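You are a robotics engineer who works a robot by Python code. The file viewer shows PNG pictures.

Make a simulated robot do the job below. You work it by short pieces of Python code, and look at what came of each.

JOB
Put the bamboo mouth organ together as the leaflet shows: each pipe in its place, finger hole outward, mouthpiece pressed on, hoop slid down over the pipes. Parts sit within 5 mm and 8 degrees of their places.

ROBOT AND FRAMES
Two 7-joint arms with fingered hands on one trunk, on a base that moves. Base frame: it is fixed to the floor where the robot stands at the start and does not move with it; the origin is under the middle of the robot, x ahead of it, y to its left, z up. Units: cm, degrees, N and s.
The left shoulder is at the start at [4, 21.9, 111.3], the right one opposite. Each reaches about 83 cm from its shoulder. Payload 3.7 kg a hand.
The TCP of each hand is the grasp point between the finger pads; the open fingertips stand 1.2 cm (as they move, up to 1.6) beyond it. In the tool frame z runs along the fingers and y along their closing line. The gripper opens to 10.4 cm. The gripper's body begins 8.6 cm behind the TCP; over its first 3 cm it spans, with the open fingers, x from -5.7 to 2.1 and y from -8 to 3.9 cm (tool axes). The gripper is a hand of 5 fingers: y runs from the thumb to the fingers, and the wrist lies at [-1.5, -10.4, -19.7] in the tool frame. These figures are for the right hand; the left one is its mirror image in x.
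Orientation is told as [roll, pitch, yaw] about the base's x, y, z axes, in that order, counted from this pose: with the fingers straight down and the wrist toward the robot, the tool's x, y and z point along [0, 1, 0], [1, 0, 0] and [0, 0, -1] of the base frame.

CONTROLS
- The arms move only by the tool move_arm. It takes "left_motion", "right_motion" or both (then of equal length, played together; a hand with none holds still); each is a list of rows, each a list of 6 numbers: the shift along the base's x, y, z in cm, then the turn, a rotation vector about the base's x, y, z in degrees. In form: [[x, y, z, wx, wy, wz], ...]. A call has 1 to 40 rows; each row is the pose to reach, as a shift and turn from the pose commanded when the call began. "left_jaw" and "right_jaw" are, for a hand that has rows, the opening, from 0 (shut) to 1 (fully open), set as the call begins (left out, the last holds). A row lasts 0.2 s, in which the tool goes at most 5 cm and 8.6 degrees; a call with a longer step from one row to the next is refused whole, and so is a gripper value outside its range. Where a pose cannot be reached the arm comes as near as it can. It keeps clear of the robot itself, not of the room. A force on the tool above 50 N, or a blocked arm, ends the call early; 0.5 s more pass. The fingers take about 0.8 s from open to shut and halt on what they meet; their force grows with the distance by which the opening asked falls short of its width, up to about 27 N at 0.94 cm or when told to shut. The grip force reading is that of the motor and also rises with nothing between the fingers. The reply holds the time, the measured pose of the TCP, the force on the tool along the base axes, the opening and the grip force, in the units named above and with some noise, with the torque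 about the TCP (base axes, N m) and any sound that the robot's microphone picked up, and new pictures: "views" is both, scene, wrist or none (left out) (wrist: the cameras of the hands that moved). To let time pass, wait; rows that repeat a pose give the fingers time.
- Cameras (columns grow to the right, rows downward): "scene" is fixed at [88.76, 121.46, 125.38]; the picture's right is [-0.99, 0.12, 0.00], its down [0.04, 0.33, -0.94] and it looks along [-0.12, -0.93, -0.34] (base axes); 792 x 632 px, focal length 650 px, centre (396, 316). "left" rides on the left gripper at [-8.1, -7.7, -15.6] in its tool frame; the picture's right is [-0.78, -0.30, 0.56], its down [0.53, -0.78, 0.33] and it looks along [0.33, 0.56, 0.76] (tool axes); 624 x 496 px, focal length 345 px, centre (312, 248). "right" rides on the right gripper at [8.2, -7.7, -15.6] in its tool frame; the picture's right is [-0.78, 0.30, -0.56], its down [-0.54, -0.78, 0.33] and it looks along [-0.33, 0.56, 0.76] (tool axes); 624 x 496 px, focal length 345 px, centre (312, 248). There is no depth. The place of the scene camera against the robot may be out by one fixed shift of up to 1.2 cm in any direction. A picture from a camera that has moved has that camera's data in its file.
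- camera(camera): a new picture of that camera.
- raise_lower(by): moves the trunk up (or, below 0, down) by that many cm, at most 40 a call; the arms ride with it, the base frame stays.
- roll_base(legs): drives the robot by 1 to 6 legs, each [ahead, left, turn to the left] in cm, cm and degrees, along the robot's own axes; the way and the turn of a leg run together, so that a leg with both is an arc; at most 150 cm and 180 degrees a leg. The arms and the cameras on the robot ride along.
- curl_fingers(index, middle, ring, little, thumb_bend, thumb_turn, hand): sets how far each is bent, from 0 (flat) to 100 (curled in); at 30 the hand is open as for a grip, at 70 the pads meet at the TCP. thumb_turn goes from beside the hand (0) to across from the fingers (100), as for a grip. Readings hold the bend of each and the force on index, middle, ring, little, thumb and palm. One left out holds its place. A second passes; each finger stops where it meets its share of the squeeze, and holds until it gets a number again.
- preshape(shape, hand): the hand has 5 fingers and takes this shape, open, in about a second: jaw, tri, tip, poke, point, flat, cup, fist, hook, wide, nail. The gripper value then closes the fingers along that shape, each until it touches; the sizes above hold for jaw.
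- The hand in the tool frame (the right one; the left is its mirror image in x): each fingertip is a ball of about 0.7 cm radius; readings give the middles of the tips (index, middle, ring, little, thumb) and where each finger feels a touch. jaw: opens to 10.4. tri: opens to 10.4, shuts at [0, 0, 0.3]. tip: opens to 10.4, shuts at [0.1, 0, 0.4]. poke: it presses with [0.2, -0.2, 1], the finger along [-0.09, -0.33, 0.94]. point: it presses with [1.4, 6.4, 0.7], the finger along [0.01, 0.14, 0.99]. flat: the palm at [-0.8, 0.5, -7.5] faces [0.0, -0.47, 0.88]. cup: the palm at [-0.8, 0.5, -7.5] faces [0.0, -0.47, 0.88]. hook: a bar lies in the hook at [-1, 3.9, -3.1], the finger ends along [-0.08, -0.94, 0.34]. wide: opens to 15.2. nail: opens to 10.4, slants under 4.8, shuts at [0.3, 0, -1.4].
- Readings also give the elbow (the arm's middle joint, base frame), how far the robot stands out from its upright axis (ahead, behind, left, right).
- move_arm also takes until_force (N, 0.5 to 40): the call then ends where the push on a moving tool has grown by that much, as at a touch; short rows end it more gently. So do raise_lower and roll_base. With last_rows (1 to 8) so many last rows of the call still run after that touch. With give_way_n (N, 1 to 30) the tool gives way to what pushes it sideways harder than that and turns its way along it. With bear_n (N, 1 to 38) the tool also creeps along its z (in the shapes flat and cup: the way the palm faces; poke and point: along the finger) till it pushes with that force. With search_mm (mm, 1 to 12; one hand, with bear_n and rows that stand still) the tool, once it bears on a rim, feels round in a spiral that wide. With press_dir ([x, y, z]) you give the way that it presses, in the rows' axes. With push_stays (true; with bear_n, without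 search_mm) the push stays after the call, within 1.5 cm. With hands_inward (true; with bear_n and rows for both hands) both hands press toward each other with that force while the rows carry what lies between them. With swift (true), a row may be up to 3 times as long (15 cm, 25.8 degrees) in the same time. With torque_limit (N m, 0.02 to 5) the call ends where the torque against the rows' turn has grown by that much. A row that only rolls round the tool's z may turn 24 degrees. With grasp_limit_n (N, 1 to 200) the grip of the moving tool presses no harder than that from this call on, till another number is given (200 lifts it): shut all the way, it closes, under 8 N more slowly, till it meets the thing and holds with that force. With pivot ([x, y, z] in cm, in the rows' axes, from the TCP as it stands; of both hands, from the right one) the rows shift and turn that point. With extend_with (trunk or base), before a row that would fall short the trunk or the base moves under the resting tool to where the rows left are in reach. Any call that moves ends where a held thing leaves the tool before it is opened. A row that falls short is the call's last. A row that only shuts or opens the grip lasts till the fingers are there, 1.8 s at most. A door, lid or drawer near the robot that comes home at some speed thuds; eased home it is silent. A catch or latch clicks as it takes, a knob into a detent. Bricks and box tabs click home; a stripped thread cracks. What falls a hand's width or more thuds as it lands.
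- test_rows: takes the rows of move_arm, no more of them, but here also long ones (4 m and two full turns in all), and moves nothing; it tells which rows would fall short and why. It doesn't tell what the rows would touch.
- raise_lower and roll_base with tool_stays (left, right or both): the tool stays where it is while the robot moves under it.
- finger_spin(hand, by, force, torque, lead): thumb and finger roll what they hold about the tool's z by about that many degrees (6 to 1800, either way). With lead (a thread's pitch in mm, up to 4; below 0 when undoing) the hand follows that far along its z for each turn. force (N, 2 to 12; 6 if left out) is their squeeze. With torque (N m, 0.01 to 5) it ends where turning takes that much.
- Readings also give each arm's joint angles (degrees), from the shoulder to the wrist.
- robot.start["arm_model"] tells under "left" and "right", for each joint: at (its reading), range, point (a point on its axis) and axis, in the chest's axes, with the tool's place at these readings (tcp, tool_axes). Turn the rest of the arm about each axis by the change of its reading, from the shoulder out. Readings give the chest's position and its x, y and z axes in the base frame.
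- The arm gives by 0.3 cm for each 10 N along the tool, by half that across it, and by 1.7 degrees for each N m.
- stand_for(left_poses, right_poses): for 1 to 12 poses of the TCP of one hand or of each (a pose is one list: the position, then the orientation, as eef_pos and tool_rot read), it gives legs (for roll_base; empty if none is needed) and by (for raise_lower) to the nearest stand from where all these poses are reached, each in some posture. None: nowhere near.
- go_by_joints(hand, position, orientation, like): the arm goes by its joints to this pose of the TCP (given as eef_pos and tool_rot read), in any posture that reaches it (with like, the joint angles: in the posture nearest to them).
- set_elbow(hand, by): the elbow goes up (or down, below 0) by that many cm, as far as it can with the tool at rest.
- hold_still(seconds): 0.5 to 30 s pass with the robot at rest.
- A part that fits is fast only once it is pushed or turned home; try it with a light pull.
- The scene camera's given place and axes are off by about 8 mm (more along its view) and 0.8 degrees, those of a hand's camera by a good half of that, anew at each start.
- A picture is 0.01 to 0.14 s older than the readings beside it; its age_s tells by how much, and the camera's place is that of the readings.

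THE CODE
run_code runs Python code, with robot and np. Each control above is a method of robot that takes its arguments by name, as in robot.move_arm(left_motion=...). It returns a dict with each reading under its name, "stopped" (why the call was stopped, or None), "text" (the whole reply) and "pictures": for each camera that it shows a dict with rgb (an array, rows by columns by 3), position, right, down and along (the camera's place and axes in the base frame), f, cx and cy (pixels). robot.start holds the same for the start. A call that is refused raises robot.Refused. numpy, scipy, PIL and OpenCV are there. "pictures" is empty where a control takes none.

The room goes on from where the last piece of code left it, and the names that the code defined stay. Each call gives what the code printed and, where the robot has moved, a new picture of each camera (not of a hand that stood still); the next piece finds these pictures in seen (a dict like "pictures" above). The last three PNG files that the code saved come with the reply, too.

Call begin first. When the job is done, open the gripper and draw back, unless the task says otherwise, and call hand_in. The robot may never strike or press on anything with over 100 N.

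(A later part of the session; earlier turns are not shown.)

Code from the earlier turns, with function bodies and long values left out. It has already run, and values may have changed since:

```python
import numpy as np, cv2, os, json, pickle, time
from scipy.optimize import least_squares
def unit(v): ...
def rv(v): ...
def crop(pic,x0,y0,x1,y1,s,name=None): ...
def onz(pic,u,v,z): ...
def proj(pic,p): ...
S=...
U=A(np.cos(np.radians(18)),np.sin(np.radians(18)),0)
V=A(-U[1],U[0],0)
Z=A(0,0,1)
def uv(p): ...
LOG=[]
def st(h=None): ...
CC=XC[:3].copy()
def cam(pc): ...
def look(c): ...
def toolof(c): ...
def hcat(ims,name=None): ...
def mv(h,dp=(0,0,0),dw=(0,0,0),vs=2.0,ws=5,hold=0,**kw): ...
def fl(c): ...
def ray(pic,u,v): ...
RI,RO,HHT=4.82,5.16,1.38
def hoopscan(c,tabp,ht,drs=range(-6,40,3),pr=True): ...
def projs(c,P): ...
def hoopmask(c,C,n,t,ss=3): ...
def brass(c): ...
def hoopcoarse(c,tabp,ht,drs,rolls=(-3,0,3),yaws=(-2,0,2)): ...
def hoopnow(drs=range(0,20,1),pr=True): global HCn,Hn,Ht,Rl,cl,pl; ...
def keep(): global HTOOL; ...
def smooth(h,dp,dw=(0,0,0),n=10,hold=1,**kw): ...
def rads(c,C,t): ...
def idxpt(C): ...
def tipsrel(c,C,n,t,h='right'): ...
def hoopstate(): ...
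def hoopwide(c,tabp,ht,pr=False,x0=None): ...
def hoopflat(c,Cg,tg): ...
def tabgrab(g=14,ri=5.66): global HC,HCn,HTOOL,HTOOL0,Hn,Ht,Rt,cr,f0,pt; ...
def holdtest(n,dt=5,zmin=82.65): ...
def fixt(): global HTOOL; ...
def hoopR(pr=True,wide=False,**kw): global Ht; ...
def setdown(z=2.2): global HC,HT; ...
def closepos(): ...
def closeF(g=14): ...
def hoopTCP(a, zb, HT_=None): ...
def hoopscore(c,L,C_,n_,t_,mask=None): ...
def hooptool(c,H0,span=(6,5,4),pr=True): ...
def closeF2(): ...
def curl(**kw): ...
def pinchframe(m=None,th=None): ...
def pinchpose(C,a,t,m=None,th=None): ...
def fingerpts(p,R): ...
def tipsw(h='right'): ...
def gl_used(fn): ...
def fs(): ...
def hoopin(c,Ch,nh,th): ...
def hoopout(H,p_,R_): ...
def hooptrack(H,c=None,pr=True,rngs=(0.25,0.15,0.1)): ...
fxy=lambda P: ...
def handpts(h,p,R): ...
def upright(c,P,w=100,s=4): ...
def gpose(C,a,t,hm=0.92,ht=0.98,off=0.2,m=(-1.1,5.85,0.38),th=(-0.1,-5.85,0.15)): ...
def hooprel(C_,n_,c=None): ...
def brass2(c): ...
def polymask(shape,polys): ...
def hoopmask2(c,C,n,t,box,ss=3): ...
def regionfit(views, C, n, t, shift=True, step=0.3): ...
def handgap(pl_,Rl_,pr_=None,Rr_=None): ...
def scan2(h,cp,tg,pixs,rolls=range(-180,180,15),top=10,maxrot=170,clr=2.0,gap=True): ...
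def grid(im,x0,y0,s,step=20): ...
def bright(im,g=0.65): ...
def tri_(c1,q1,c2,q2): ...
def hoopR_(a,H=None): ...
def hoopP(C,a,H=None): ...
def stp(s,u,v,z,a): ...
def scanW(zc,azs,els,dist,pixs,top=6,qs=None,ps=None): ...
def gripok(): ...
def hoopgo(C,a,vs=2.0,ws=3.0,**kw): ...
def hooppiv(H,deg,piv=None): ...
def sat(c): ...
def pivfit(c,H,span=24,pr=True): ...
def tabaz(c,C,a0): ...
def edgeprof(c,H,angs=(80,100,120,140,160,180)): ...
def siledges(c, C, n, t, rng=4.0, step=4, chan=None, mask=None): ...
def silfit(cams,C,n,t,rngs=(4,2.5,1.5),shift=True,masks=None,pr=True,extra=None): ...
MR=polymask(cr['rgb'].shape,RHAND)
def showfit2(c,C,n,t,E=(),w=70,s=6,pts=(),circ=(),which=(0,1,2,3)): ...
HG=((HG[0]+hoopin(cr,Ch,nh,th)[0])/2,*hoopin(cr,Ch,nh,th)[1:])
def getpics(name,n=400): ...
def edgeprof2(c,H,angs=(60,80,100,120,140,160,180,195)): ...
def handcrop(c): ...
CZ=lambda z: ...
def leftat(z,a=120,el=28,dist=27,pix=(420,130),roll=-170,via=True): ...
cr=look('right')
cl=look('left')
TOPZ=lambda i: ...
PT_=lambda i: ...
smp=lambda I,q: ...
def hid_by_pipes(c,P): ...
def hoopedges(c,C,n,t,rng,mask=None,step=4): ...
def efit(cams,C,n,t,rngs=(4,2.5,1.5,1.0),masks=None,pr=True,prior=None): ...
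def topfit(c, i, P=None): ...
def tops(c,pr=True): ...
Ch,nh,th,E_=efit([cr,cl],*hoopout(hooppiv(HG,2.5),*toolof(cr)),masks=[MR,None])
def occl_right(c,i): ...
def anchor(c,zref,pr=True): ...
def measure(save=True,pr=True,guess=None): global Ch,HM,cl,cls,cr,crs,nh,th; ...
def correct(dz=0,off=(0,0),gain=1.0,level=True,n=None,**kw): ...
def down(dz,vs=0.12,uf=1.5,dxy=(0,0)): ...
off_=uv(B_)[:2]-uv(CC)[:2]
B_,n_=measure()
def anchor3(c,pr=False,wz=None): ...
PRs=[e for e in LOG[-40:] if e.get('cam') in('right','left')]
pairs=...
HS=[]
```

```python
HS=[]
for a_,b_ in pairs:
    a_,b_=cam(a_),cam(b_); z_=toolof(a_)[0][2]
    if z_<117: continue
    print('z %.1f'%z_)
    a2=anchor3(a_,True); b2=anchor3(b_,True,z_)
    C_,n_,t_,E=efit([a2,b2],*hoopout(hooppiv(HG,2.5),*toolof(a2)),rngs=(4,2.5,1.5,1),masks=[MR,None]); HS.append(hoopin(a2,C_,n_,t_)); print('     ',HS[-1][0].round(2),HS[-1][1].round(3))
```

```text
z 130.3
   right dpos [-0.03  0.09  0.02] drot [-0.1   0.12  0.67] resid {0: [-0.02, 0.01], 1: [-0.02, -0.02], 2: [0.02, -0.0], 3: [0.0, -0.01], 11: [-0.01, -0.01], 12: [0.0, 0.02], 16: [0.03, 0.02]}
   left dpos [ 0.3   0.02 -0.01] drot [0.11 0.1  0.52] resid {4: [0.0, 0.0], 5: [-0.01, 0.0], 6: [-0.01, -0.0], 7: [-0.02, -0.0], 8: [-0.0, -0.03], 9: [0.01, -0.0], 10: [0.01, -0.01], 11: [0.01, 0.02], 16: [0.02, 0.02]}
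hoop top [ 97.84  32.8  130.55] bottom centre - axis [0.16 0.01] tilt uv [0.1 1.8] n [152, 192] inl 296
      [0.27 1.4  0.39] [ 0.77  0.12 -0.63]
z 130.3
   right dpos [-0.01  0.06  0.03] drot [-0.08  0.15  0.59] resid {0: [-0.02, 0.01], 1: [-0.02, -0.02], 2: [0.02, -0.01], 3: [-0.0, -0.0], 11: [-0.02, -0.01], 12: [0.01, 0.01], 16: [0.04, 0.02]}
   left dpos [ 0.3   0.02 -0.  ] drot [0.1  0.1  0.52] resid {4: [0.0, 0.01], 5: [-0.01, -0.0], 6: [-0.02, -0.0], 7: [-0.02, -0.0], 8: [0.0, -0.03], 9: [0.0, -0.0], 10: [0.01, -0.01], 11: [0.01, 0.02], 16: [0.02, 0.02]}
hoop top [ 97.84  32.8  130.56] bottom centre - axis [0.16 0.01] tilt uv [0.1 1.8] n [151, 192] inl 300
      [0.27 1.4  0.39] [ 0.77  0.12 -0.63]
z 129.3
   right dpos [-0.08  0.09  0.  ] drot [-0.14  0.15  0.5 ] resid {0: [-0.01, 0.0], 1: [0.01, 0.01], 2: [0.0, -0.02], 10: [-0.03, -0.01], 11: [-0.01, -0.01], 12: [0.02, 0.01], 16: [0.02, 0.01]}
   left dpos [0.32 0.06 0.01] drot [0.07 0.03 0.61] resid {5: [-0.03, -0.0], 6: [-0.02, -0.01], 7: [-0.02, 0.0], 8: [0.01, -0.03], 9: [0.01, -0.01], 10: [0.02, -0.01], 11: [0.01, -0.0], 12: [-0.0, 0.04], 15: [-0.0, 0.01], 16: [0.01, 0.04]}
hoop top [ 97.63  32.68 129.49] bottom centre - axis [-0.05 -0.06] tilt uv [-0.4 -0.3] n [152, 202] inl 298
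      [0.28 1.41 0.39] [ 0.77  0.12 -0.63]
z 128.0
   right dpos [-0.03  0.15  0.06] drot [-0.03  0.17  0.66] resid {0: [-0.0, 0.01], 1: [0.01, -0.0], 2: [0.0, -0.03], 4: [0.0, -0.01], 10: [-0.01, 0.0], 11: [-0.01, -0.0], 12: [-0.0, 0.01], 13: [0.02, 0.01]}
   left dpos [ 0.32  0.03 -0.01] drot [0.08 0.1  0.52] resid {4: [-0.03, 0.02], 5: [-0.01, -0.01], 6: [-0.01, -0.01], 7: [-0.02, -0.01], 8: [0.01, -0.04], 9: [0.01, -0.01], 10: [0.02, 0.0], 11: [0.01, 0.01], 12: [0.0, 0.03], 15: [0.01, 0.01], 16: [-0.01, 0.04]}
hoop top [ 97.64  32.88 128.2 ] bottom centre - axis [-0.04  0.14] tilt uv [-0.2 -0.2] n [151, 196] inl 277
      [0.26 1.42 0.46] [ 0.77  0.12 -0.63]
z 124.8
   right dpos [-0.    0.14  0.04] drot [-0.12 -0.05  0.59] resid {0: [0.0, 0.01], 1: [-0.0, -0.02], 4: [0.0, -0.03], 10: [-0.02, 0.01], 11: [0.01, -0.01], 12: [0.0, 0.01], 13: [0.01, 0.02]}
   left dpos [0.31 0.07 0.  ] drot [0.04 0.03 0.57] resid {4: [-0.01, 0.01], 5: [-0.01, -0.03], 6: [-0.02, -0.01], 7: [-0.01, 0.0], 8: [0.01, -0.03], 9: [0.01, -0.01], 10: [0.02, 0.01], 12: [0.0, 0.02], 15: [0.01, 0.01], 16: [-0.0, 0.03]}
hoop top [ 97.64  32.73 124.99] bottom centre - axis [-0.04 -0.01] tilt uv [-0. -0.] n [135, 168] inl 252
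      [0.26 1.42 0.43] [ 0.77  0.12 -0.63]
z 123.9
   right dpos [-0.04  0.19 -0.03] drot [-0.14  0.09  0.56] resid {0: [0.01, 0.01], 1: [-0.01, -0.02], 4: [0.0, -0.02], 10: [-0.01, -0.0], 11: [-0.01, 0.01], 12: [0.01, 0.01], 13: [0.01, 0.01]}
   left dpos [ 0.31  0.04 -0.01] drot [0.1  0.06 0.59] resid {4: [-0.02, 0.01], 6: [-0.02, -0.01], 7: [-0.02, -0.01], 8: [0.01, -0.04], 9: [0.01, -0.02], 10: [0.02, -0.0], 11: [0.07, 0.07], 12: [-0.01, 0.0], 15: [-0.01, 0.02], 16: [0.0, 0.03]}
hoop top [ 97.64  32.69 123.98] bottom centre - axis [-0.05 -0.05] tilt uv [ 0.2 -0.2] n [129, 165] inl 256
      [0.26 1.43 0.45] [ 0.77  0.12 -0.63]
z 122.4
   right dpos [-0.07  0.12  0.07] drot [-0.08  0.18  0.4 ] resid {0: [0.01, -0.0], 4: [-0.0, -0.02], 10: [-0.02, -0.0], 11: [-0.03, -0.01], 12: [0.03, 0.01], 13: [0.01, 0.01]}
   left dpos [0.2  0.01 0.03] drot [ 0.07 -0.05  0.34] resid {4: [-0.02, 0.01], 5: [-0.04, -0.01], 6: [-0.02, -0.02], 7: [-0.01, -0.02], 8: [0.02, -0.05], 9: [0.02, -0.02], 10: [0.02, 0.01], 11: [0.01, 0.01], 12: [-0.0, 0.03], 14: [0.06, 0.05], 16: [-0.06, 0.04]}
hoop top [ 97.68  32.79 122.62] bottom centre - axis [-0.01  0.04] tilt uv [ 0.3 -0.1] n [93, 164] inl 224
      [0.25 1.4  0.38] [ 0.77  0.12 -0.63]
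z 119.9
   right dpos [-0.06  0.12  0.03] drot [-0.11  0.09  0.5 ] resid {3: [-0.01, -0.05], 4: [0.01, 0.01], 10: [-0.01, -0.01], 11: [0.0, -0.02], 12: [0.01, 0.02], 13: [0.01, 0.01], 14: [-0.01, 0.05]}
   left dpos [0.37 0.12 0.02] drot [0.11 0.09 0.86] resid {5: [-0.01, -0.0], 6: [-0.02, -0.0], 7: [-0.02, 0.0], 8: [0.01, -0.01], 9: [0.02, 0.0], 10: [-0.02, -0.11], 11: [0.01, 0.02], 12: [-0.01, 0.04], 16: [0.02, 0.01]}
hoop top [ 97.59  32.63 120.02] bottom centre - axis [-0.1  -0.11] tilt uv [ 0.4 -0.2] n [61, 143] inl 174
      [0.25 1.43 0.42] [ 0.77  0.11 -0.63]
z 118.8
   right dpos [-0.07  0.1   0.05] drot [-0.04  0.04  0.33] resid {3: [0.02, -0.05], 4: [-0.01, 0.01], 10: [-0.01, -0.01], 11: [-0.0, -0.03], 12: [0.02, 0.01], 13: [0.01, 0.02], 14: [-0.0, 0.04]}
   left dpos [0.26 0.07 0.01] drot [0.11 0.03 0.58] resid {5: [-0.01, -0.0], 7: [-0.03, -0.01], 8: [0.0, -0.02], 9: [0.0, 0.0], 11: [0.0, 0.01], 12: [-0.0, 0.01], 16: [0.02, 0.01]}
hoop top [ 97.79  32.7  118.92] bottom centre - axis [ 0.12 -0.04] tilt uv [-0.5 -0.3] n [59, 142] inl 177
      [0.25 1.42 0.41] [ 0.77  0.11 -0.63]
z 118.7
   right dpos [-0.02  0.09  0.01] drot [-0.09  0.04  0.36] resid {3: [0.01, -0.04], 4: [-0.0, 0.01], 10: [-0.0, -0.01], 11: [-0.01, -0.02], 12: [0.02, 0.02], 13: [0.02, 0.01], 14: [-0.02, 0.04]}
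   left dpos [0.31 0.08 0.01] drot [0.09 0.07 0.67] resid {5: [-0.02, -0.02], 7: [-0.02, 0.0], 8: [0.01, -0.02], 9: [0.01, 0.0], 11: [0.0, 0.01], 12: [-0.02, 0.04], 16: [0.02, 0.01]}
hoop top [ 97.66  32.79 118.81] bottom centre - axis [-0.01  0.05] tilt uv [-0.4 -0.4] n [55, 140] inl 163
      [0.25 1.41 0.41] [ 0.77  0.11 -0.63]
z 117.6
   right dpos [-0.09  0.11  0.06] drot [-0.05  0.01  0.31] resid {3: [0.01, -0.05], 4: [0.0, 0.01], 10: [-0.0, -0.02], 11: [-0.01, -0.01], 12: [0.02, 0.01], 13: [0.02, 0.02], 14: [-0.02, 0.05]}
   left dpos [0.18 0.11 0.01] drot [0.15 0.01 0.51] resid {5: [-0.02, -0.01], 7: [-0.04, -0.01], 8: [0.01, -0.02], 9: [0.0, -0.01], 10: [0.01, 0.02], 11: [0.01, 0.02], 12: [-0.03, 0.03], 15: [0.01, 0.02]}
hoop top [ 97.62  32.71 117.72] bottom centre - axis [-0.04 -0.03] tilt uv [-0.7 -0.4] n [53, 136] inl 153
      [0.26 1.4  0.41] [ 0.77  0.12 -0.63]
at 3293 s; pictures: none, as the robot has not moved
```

```python
HREF=(np.mean([h_[0] for h_ in HS],0),unit(np.mean([h_[1] for h_ in HS],0)),unit(np.mean([h_[2] for h_ in HS],0)))
def measure2(save=True,pr=True):
    global cr,cl,Ch,nh,th,crs,cls
    cr=look('right'); cl=look('left'); crs=anchor3(cr,pr); Ch,nh,th=hoopout(HREF,*toolof(crs)); cls=anchor3(cl,pr,Ch[2])
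    print('by right: bottom z %.2f'%(Ch[2]-HHT),'offset',(uv(Ch-HHT*nh)-uv(CC))[:2].round(2),'tilt',(uv(nh)[:2]*57.3).round(1))
    C2,n2,t2=Ch,nh,th
    for rng in (2.5,1.5,1):
        e=hoopedges(cls,C2,n2,t2,rng); r_,h_,a,Q,NN=(np.array([o[0] for o in e]),np.array([o[1] for o in e]),np.radians([o[4] for o in e]),np.array([o[2] for o in e]),np.array([o[3] for o in e]))
        def mk(x): n3=unit(nh+0.2*(x[2]*U+x[3]*V)); return Ch+x[0]*U+x[1]*V,n3,unit(th-n3*(th@n3))
        def f(x):
            C3,n3,t3=mk(x); return ((projs(cls,C3+h_[:,None]*n3+r_[:,None]*(np.cos(a)[:,None]*t3+np.sin(a)[:,None]*np.cross(n3,t3)))-Q)*NN).sum(1)/0.45
        C2,n2,t2=mk(least_squares(f,np.zeros(4),loss='cauchy').x)
    print('by left : offset',(uv(C2-HHT*n2)-uv(CC))[:2].round(2),'tilt',(uv(n2)[:2]*57.3).round(1),len(e))
    if save: hcat([showfit2(cls,Ch,nh,th,(),100,4,which=(1,2,3)),showfit2(crs,Ch,nh,th,(),100,4,which=(0,1))],'/tmp/a.png')
    return Ch-HHT*nh,nh
B_,n_=measure2()
```

```text
right dpos [-0.09  0.06  0.06] drot [-0.25 -0.04  0.38] resid {2: [0.01, -0.13], 3: [0.01, 0.01], 10: [-0.0, -0.03], 11: [0.01, -0.02], 13: [0.04, 0.04], 14: [-0.0, 0.04], 15: [-0.02, 0.05]}
   left dpos [0.13 0.08 0.01] drot [ 0.13 -0.    0.35] resid {5: [-0.01, -0.02], 6: [-0.01, -0.01], 8: [0.02, -0.02], 10: [-0.01, 0.0], 11: [-0.0, 0.02], 12: [-0.0, 0.02], 15: [0.01, 0.02], 16: [-0.01, 0.0]}
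by right: bottom z 113.02 offset [-0.05 -0.16] tilt [ 0.3 -0. ]
by left : offset [ 0.  -0.1] tilt [-0.2 -0.2] 142
at 3293 s; pictures: a.png
```

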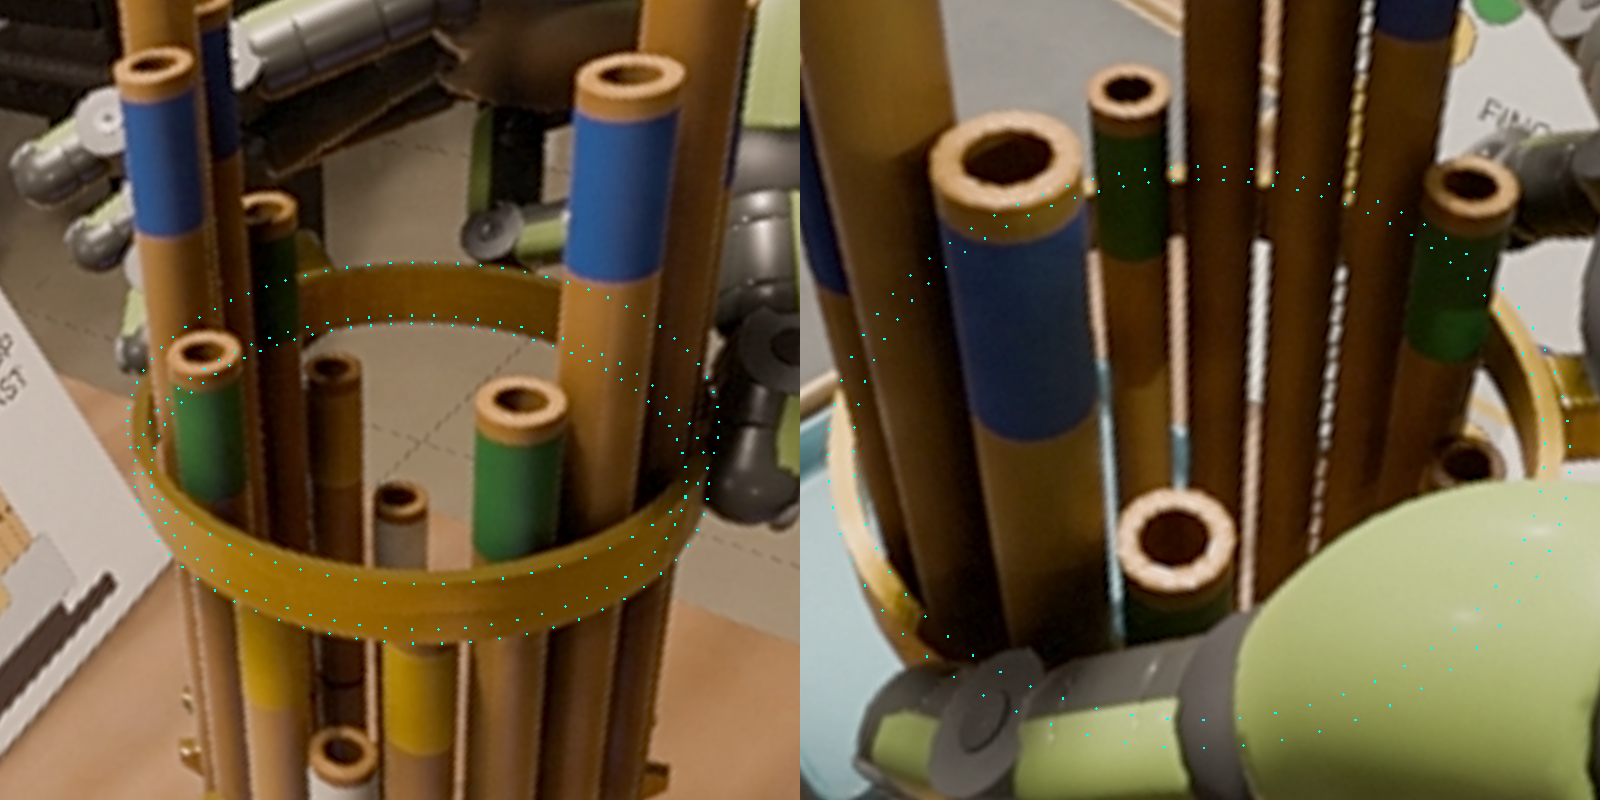

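```python
r=mv('right',0.03*U+0.11*V-0.08*Z,vs=0.1,hold=3); B_,n_=measure2(False)
off_=uv(B_)[:2]-uv(CC)[:2]
if np.linalg.norm(off_)<0.1:
    s_,F_=down(0.55,dxy=tuple(-0.5*off_)); B_,n_=measure2(False,False)
    if not s_ and F_[2]<0.2: s_,F_=down(0.5)
B_,n_=measure2()
```

```text
right dpos [-0.11  0.07  0.05] drot [-0.    0.09  0.47] resid {2: [0.03, -0.04], 3: [-0.0, -0.01], 4: [0.01, 0.02], 10: [0.01, -0.01], 11: [-0.01, 0.0], 13: [0.02, 0.01], 14: [-0.03, 0.04]}
   left dpos [ 0.23  0.13 -0.01] drot [0.11 0.07 0.59] resid {5: [-0.02, -0.02], 6: [-0.01, 0.0], 8: [0.01, -0.02], 10: [0.01, -0.0], 11: [-0.0, 0.01], 12: [-0.02, 0.05], 15: [-0.01, 0.01], 16: [0.02, 0.01]}
by right: bottom z 113.03 offset [-0.02 -0.  ] tilt [ 0.3 -0.3]
by left : offset [ 0.02 -0.  ] tilt [-0.  -0.2] 143
down 0.55 F [ 0.    0.35 -0.66] ff [0.0, 6.6, 0.1, 0.0, 6.6, 0.2] z 113.63
by right: bottom z 112.41 offset [0.01 0.01] tilt [ 0.3 -0.3]
by left : offset [0.05 0.04] tilt [-0.2 -0.3] 144
down 0.5 F [-0.21  0.11 -0.7 ] ff [0.1, 6.6, 0.1, 0.0, 6.6, 0.0] z 113.23
   right dpos [-0.18  0.1   0.06] drot [-0.01  0.06  0.43] resid {2: [0.02, -0.04], 3: [0.01, 0.0], 10: [-0.0, -0.01], 11: [0.0, 0.0], 13: [0.03, 0.02], 14: [-0.03, 0.03]}
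   left dpos [ 0.22  0.07 -0.  ] drot [0.1  0.11 0.48] resid {5: [0.0, -0.04], 6: [0.0, -0.03], 7: [-0.05, 0.04], 8: [0.01, -0.05], 9: [0.02, 0.09], 10: [-0.0, -0.02], 11: [-0.01, 0.01], 12: [-0.06, 0.08], 16: [0.03, -0.01]}
by right: bottom z 111.95 offset [-0.06 -0.02] tilt [ 0.3 -0.3]
by left : offset [ 0.03 -0.02] tilt [-0.4 -0.3] 135
at 3298 s; pictures: scene, right, a.png
```

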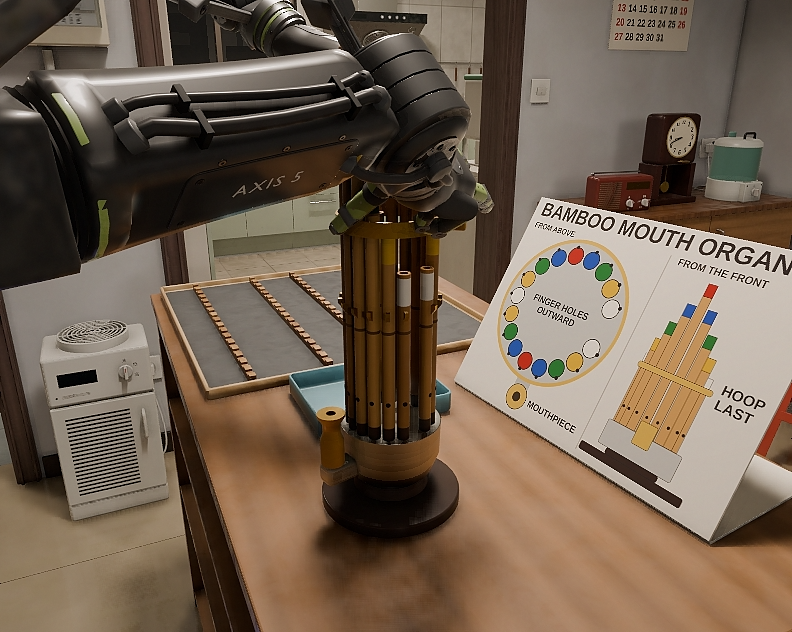

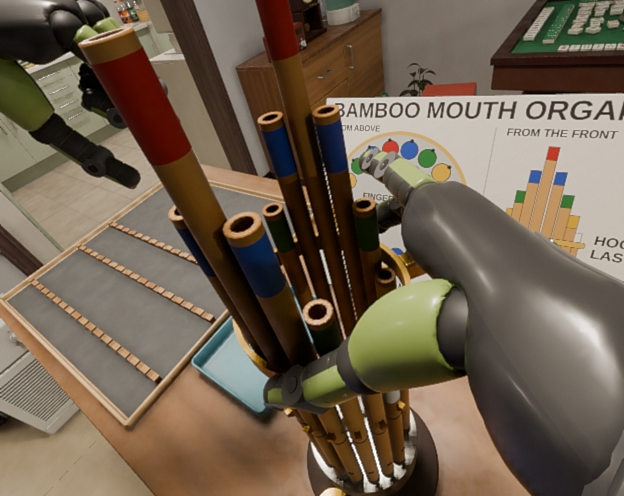

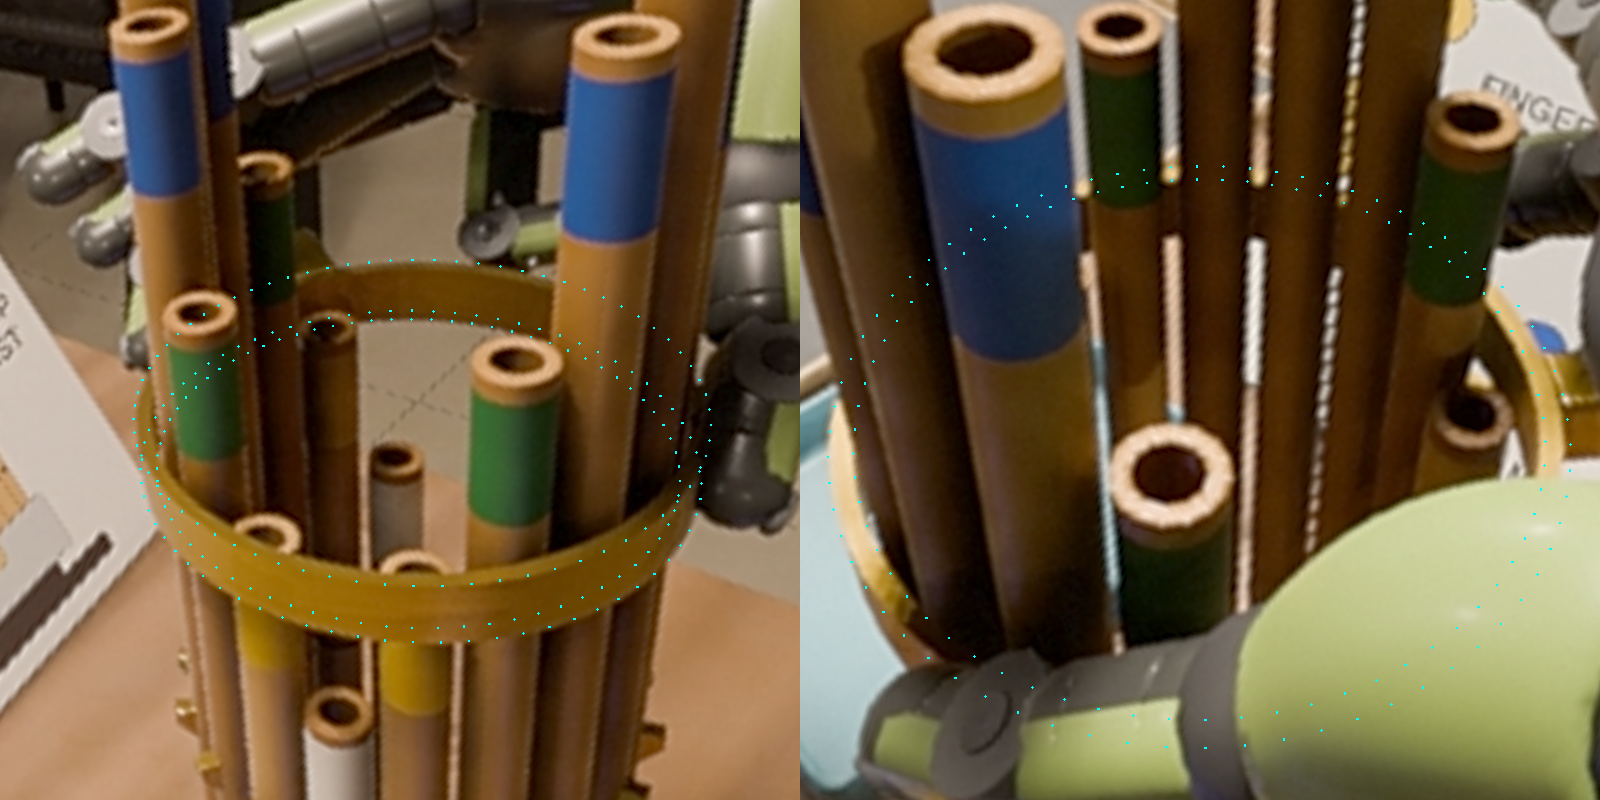

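```python
leftat(112,el=30)
for k in range(2):
    s_,F_=down(1.05,vs=0.2)
    if s_ or F_[2]>0.3: break
else:
    B_,n_=measure2(False,False); off_=uv(B_)[:2]-uv(CC)[:2]
    s_,F_=down(B_[2]-109.1,vs=0.2,dxy=tuple(-0.8*off_))
B_,n_=measure2(); st('right')
```

```text
left to [ 95.  18. 113.] gap 11.0 radius 12.3
down 1.05 F [ 0.1   0.27 -0.66] ff [0.1, 6.6, 0.0, 0.0, 6.5, 0.1] z 112.14
down 1.05 F [ 0.06 -0.36 -0.88] ff [0.0, 6.6, 0.1, 0.0, 6.6, 0.1] z 111.1
by right: bottom z 109.91 offset [ 0.01 -0.08] tilt [ 0.3 -0.3]
by left : offset [ 0.06 -0.07] tilt [-0.  -0.1] 128
down 0.8092111709580223 F [-0.1  -0.12 -1.  ] ff [0.1, 6.6, 0.0, 0.0, 6.6, 0.1] z 110.32
   right dpos [-0.05  0.08  0.04] drot [0.13 0.18 0.48] resid {1: [0.01, -0.05], 2: [0.02, -0.01], 3: [-0.01, 0.01], 10: [0.02, 0.02], 11: [0.02, 0.0], 13: [-0.02, 0.0], 14: [-0.05, 0.09]}
   left dpos [ 0.06 -0.06  0.04] drot [ 0.21 -0.11  0.14] resid {6: [-0.03, -0.0], 7: [-0.0, -0.02], 9: [0.01, -0.01], 10: [0.02, 0.02], 11: [-0.04, 0.05]}
by right: bottom z 109.06 offset [-0.01  0.16] tilt [ 0.4 -0.5]
by left : offset [0.03 0.04] tilt [0.6 0.2] 123
right uv [ 98.79  33.74 110.32] rpy [50.4 -7.  15.8] F [-0.8 -1.1 -0.9] op 12.62 q [ 68  76 -69  99 136 -45  -2] elb [134.  61. 120.]
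at 3305 s; pictures: scene, right, left, a.png
```

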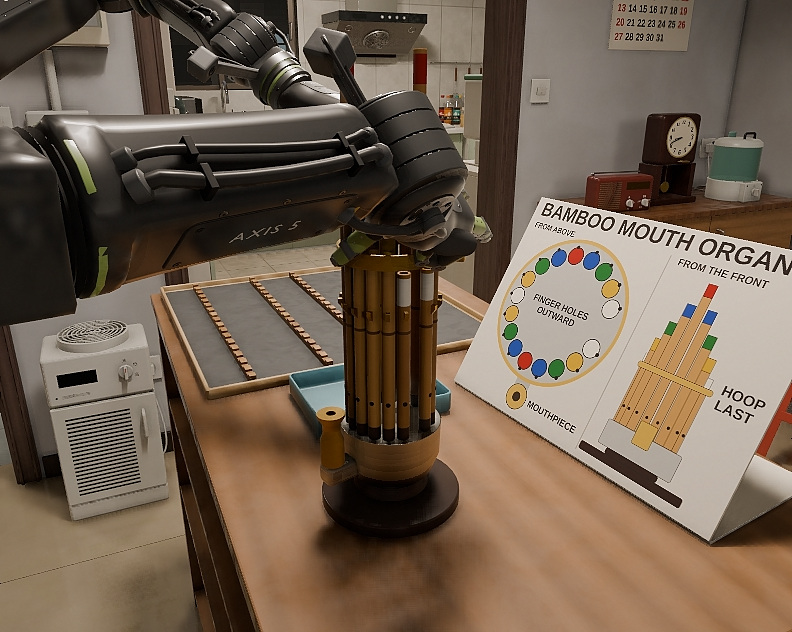

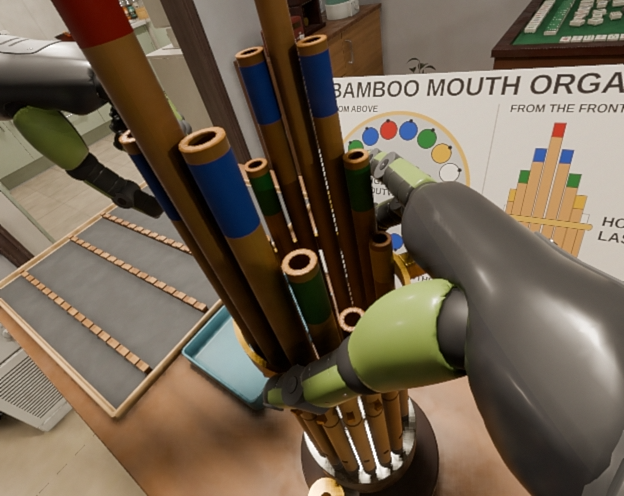

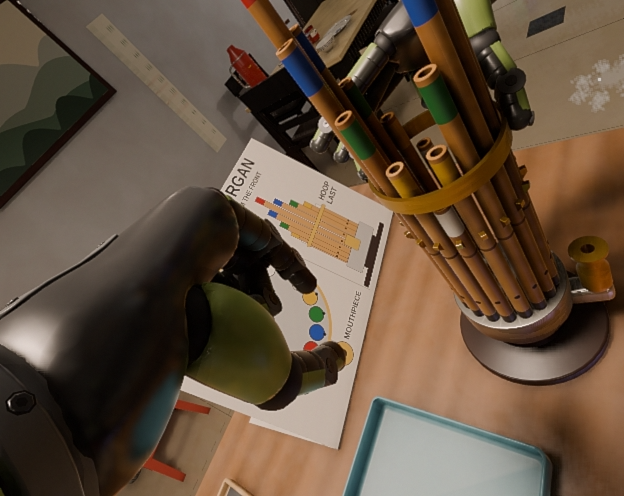

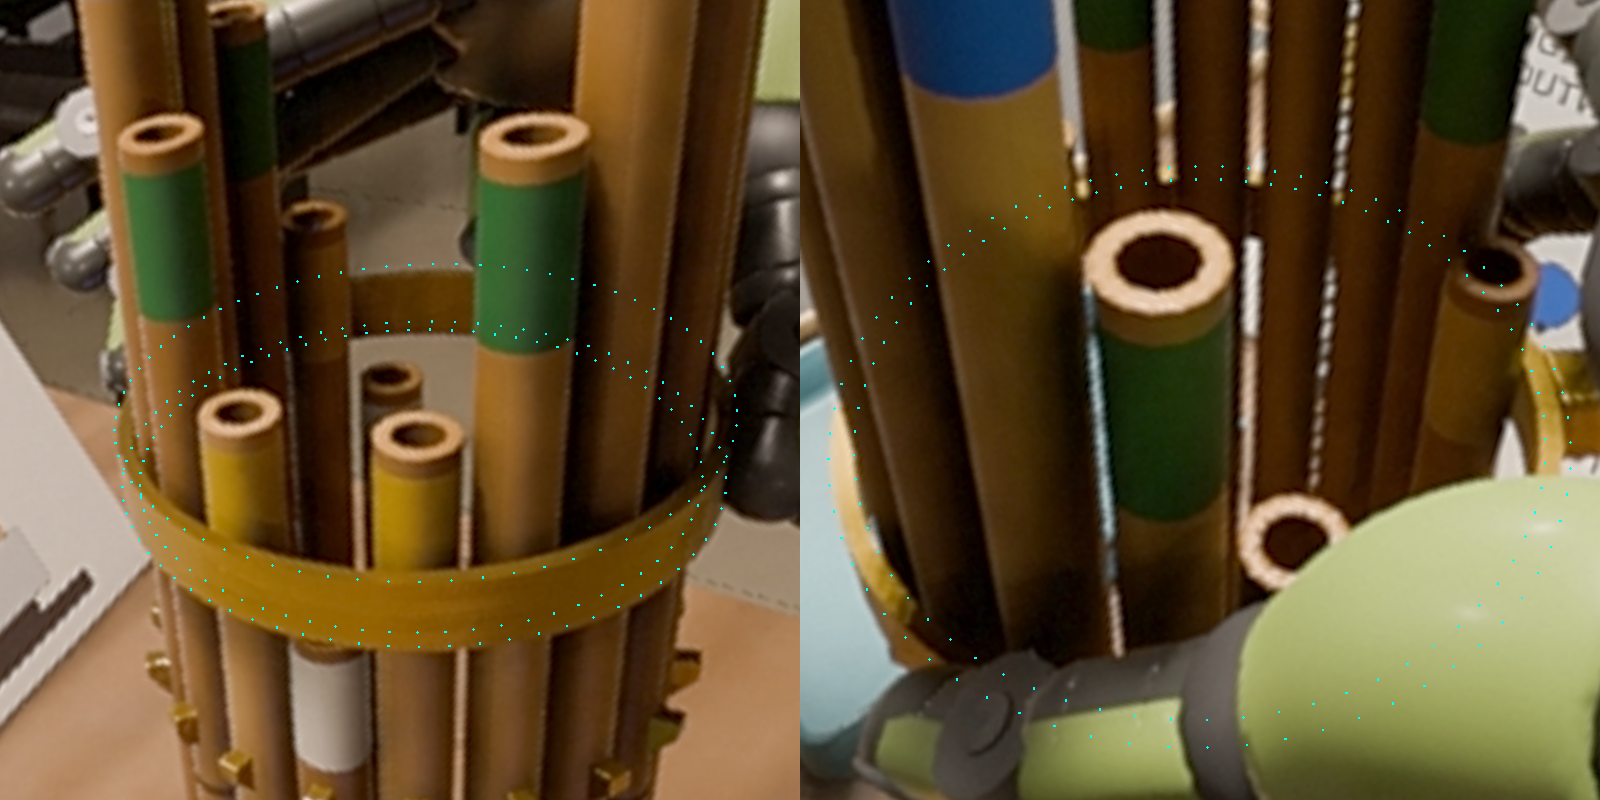

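```python
r=mv('right',-0.09*V-0.1*Z,vs=0.1,hold=3); B_,n_=measure2(False)
off_=uv(B_)[:2]-uv(CC)[:2]
if np.linalg.norm(off_)>0.075:
    r=mv('right',-0.6*(off_[0]*U+off_[1]*V)-0.05*Z,vs=0.1,hold=3); B_,n_=measure2(False); off_=uv(B_)[:2]-uv(CC)[:2]
```

```text
right dpos [-0.06  0.09  0.06] drot [0.09 0.1  0.52] resid {1: [0.03, -0.04], 2: [0.0, -0.0], 3: [0.01, 0.01], 10: [-0.0, 0.01], 11: [0.0, 0.0], 13: [0.01, -0.01], 14: [-0.04, 0.07]}
   left dpos [ 0.05 -0.06  0.03] drot [ 0.22 -0.11  0.14] resid {6: [-0.03, 0.0], 7: [-0.0, -0.02], 9: [0.01, -0.01], 10: [0.02, 0.01], 11: [-0.03, 0.05]}
by right: bottom z 108.89 offset [0.01 0.02] tilt [ 0.4 -0.4]
by left : offset [0.13 0.01] tilt [-0.5 -0.5] 126
at 3306 s; pictures: scene
```

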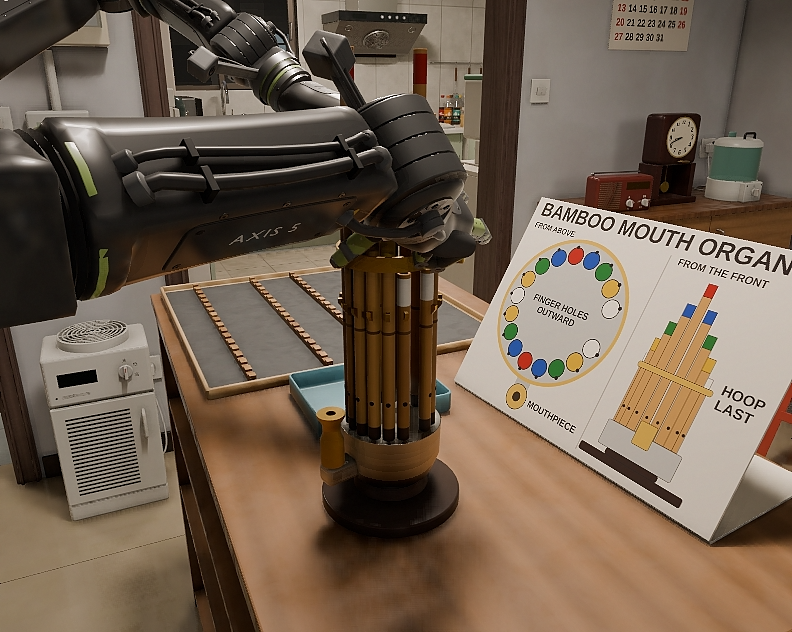

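```python
s_,F_=down(0.55,dxy=(-0.02,0)); B_,n_=measure2(True)
```

```text
down 0.55 F [-0.02 -0.17 -0.44] ff [0.0, 6.6, 0.0, 0.0, 6.6, 0.1] z 109.65
   right dpos [-0.07  0.16  0.06] drot [0.13 0.31 0.47] resid {1: [0.02, -0.03], 2: [0.02, -0.02], 3: [-0.01, 0.02], 10: [0.02, 0.01], 11: [0.01, 0.02], 13: [-0.01, -0.02], 14: [-0.05, 0.08]}
   left dpos [ 0.06 -0.06  0.04] drot [ 0.22 -0.11  0.14] resid {6: [-0.03, 0.0], 7: [-0.0, -0.02], 9: [0.02, -0.02], 10: [0.02, 0.01], 11: [-0.03, 0.05]}
by right: bottom z 108.43 offset [-0.13  0.  ] tilt [ 0.6 -0.5]
by left : offset [ 0.05 -0.05] tilt [-0.8 -0.3] 122
at 3308 s; pictures: scene, right, a.png
```

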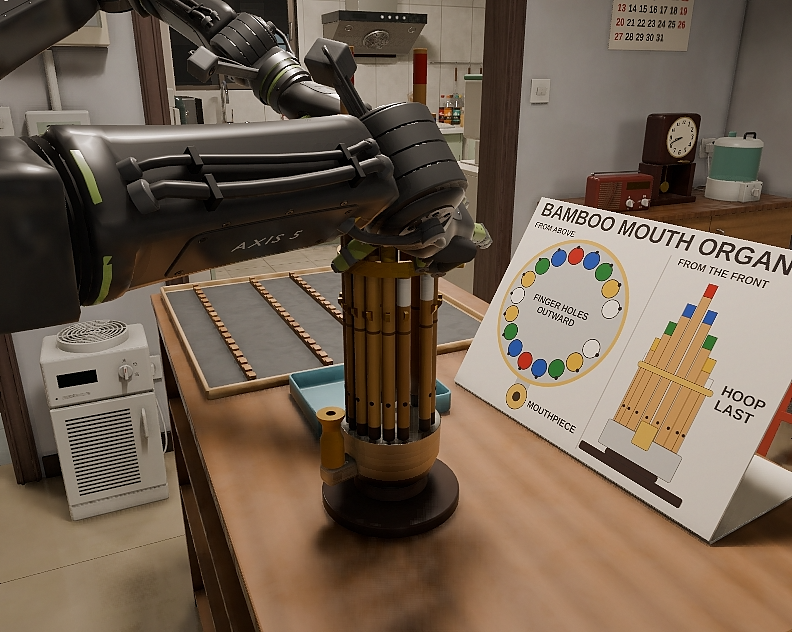

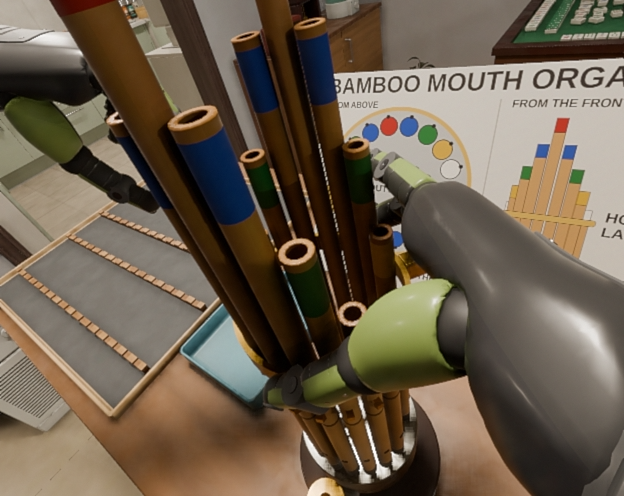

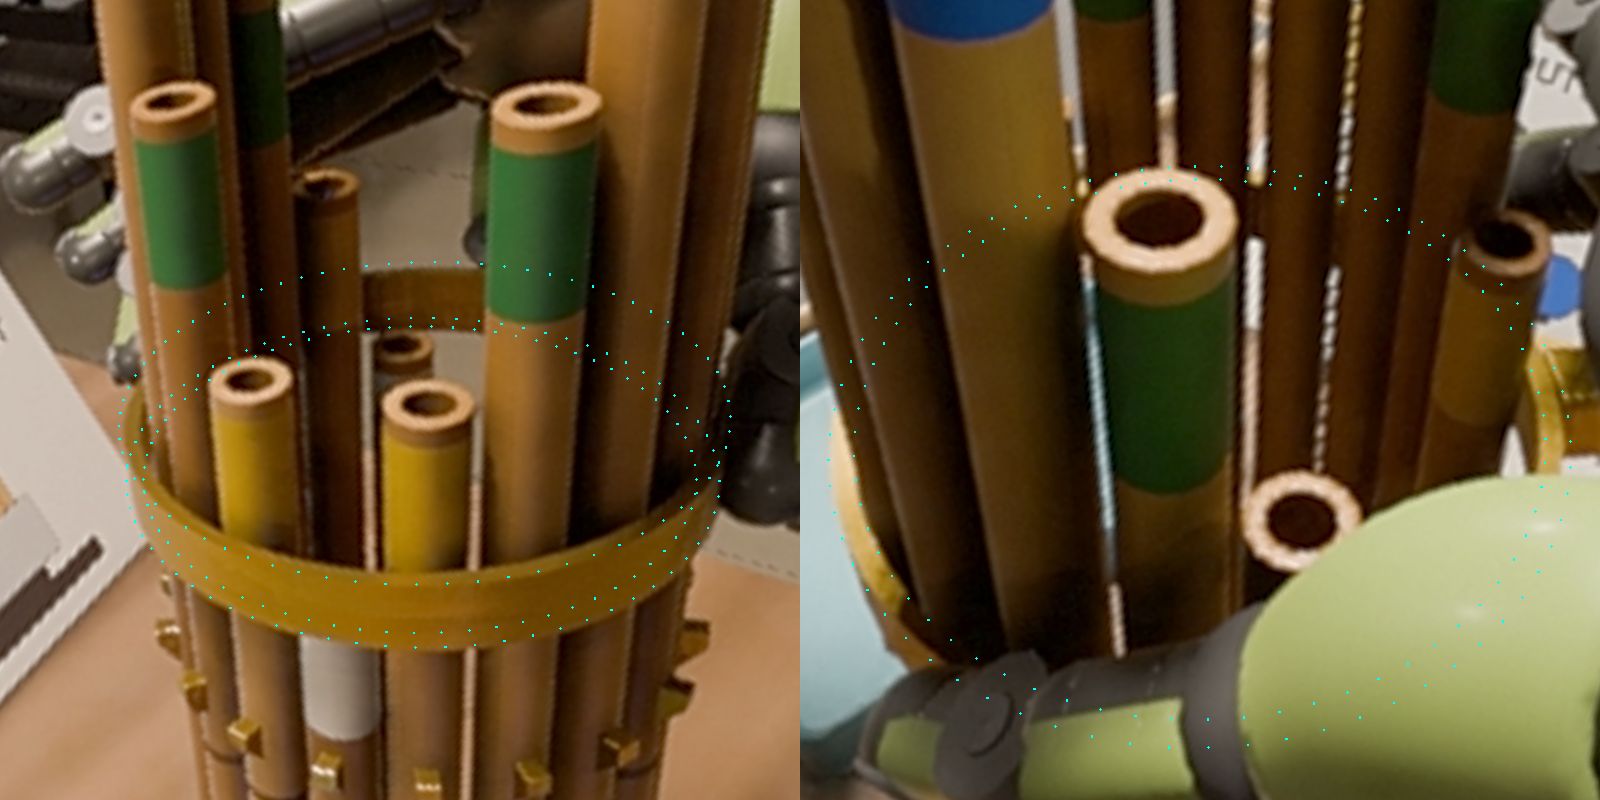

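```python
s_,F_=down(0.55,dxy=(0.04,0)); B_,n_=measure2(True)
cs=look('scene'); bright(crop(cs,310,215,500,345,5),0.7).save('/tmp/b.png')
```

```text
down 0.55 F [ 0.06 -0.57 -0.74] ff [0.0, 6.6, 0.0, 0.0, 6.6, 0.1] z 109.07
   right dpos [-0.21  0.08  0.12] drot [0.06 0.03 0.68] resid {1: [0.01, -0.03], 2: [-0.0, -0.01], 3: [0.03, 0.02], 10: [0.01, 0.01], 14: [-0.03, 0.07]}
   left dpos [0.3  0.11 0.03] drot [-0.01  0.09  0.86] resid {6: [-0.02, -0.0], 7: [-0.01, -0.02], 8: [-0.01, 0.03], 9: [0.01, -0.04], 10: [0.02, 0.0], 11: [-0.05, 0.06], 16: [0.04, -0.01]}
by right: bottom z 107.88 offset [-0.02 -0.04] tilt [ 0.3 -0.3]
by left : offset [ 0.04 -0.04] tilt [-0.3 -0. ] 121
at 3310 s; pictures: scene, right, a.png, b.png
```

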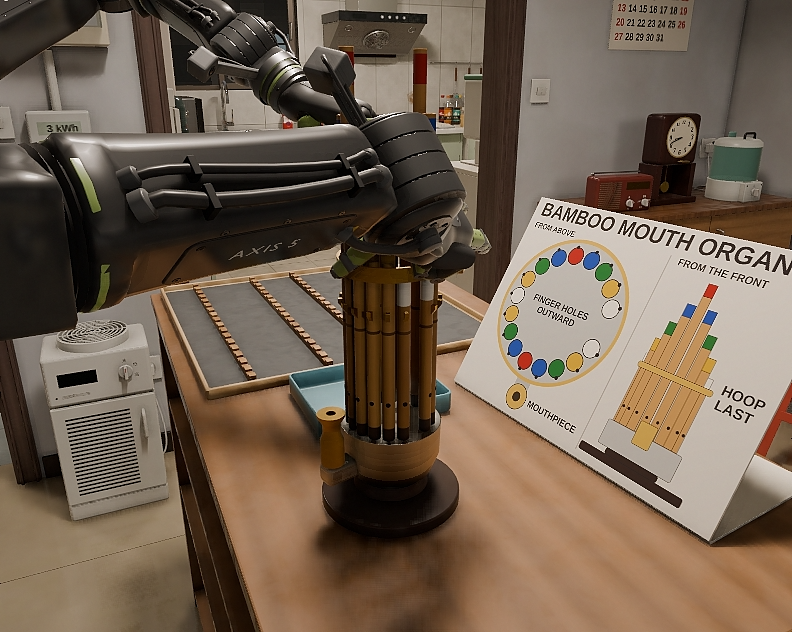

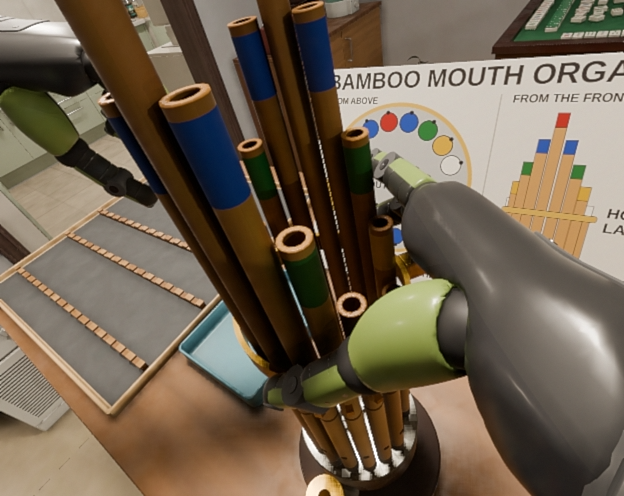

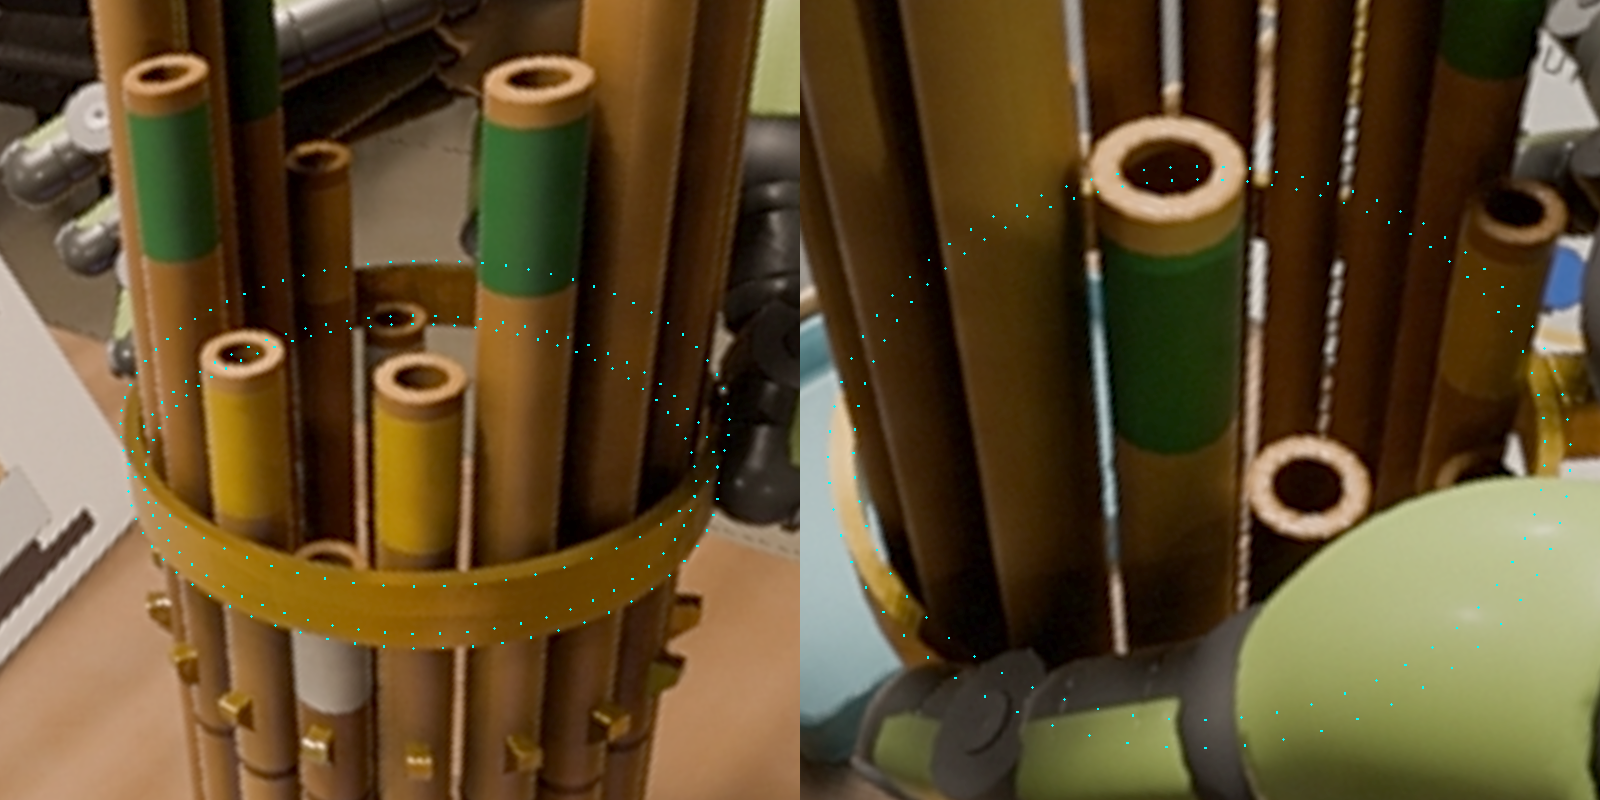

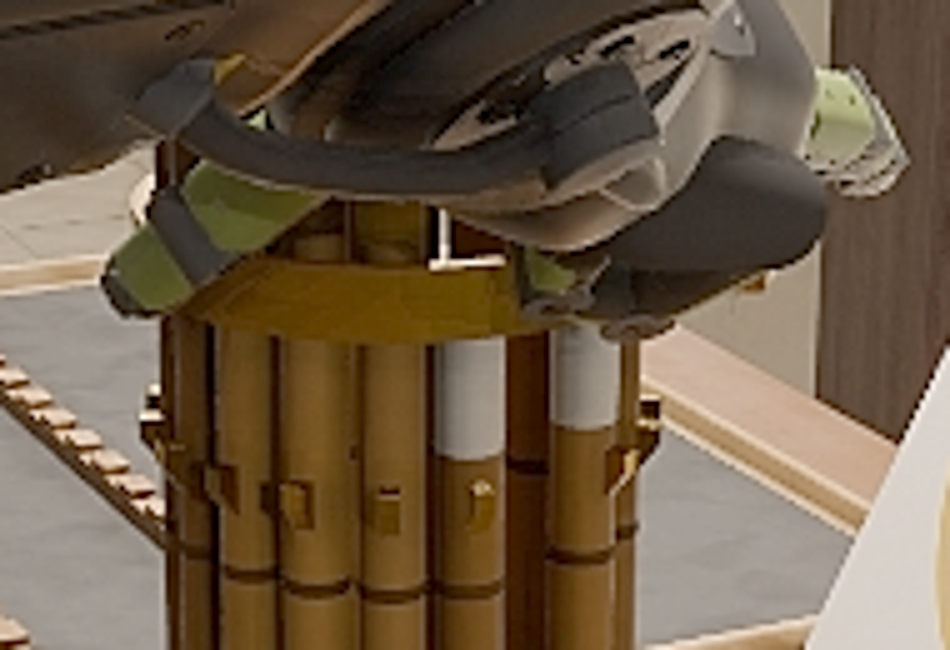

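```python
for k in range(2):
    s_,F_=down(1.15,vs=0.2)
    if s_ or F_[2]>0.3: break
B_,n_=measure2(False); off_=uv(B_)[:2]-uv(CC)[:2]
if not s_:
    for k in range(6):
        s_,F_=down(0.25 if k==0 else 0.12,vs=0.08,dxy=tuple(-0.5*off_) if k==0 else (0,0))
        if s_ or F_[2]>0.0: break
B_,n_=measure2(True)
```

```text
down 1.15 F [ 0.02  0.16 -0.96] ff [0.0, 6.7, 0.1, 0.1, 6.5, 0.0] z 108.03
down 1.15 F [ 0.19  0.19 -0.76] ff [0.0, 6.6, 0.0, 0.0, 6.6, 0.1] z 106.79
   right dpos [-0.06  0.05  0.02] drot [0.1  0.16 0.28] resid {1: [0.02, -0.06], 2: [0.0, 0.01], 10: [0.02, 0.01], 14: [-0.02, 0.07]}
   left dpos [ 0.18  0.04 -0.01] drot [0.23 0.11 0.46] resid {6: [-0.01, 0.01], 7: [-0.02, 0.01], 8: [0.0, -0.01], 9: [-0.01, -0.0], 10: [-0.0, 0.01], 15: [0.08, -0.04]}
by right: bottom z 105.47 offset [-0.04 -0.07] tilt [ 0.4 -0.4]
by left : offset [-0.04 -0.06] tilt [1.  0.3] 121
down 0.25 F [ 0.05  0.35 -1.25] ff [0.1, 6.5, 0.0, 0.1, 6.6, 0.0] z 106.5
down 0.12 F [ 0.26 -0.49 -0.32] ff [0.0, 6.6, 0.0, 0.0, 6.6, 0.0] z 106.44
down 0.12 F [ 0.03 -0.08 -0.63] ff [0.0, 6.6, 0.0, 0.1, 6.6, 0.0] z 106.4
STOPPED stopped in row 2 (right hand): the force on the tool changed by as much as was asked; the commanded pose now lies on the row's line, as far along as the tool got
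down 0.12 F [-0.16 -0.36  1.19] ff [0.1, 6.5, 0.0, 0.0, 6.6, 0.0] z 106.29
   right dpos [-0.09  0.18  0.09] drot [0.14 0.2  0.75] resid {1: [-0.0, -0.03], 2: [0.03, 0.01], 10: [0.01, 0.03], 14: [-0.08, 0.05], 15: [0.03, -0.01]}
   left dpos [ 0.05 -0.01  0.1 ] drot [ 0.07 -0.1   0.05] resid {6: [-0.0, -0.02], 7: [-0.01, -0.01], 8: [0.02, -0.02], 9: [-0.0, 0.0], 10: [-0.0, 0.05], 16: [-0.01, 0.02]}
by right: bottom z 105.02 offset [0.03 0.16] tilt [ 0.4 -0.6]
by left : offset [0.13 0.1 ] tilt [-0.3 -0.5] 116
at 3321 s; pictures: scene, right, a.png
```

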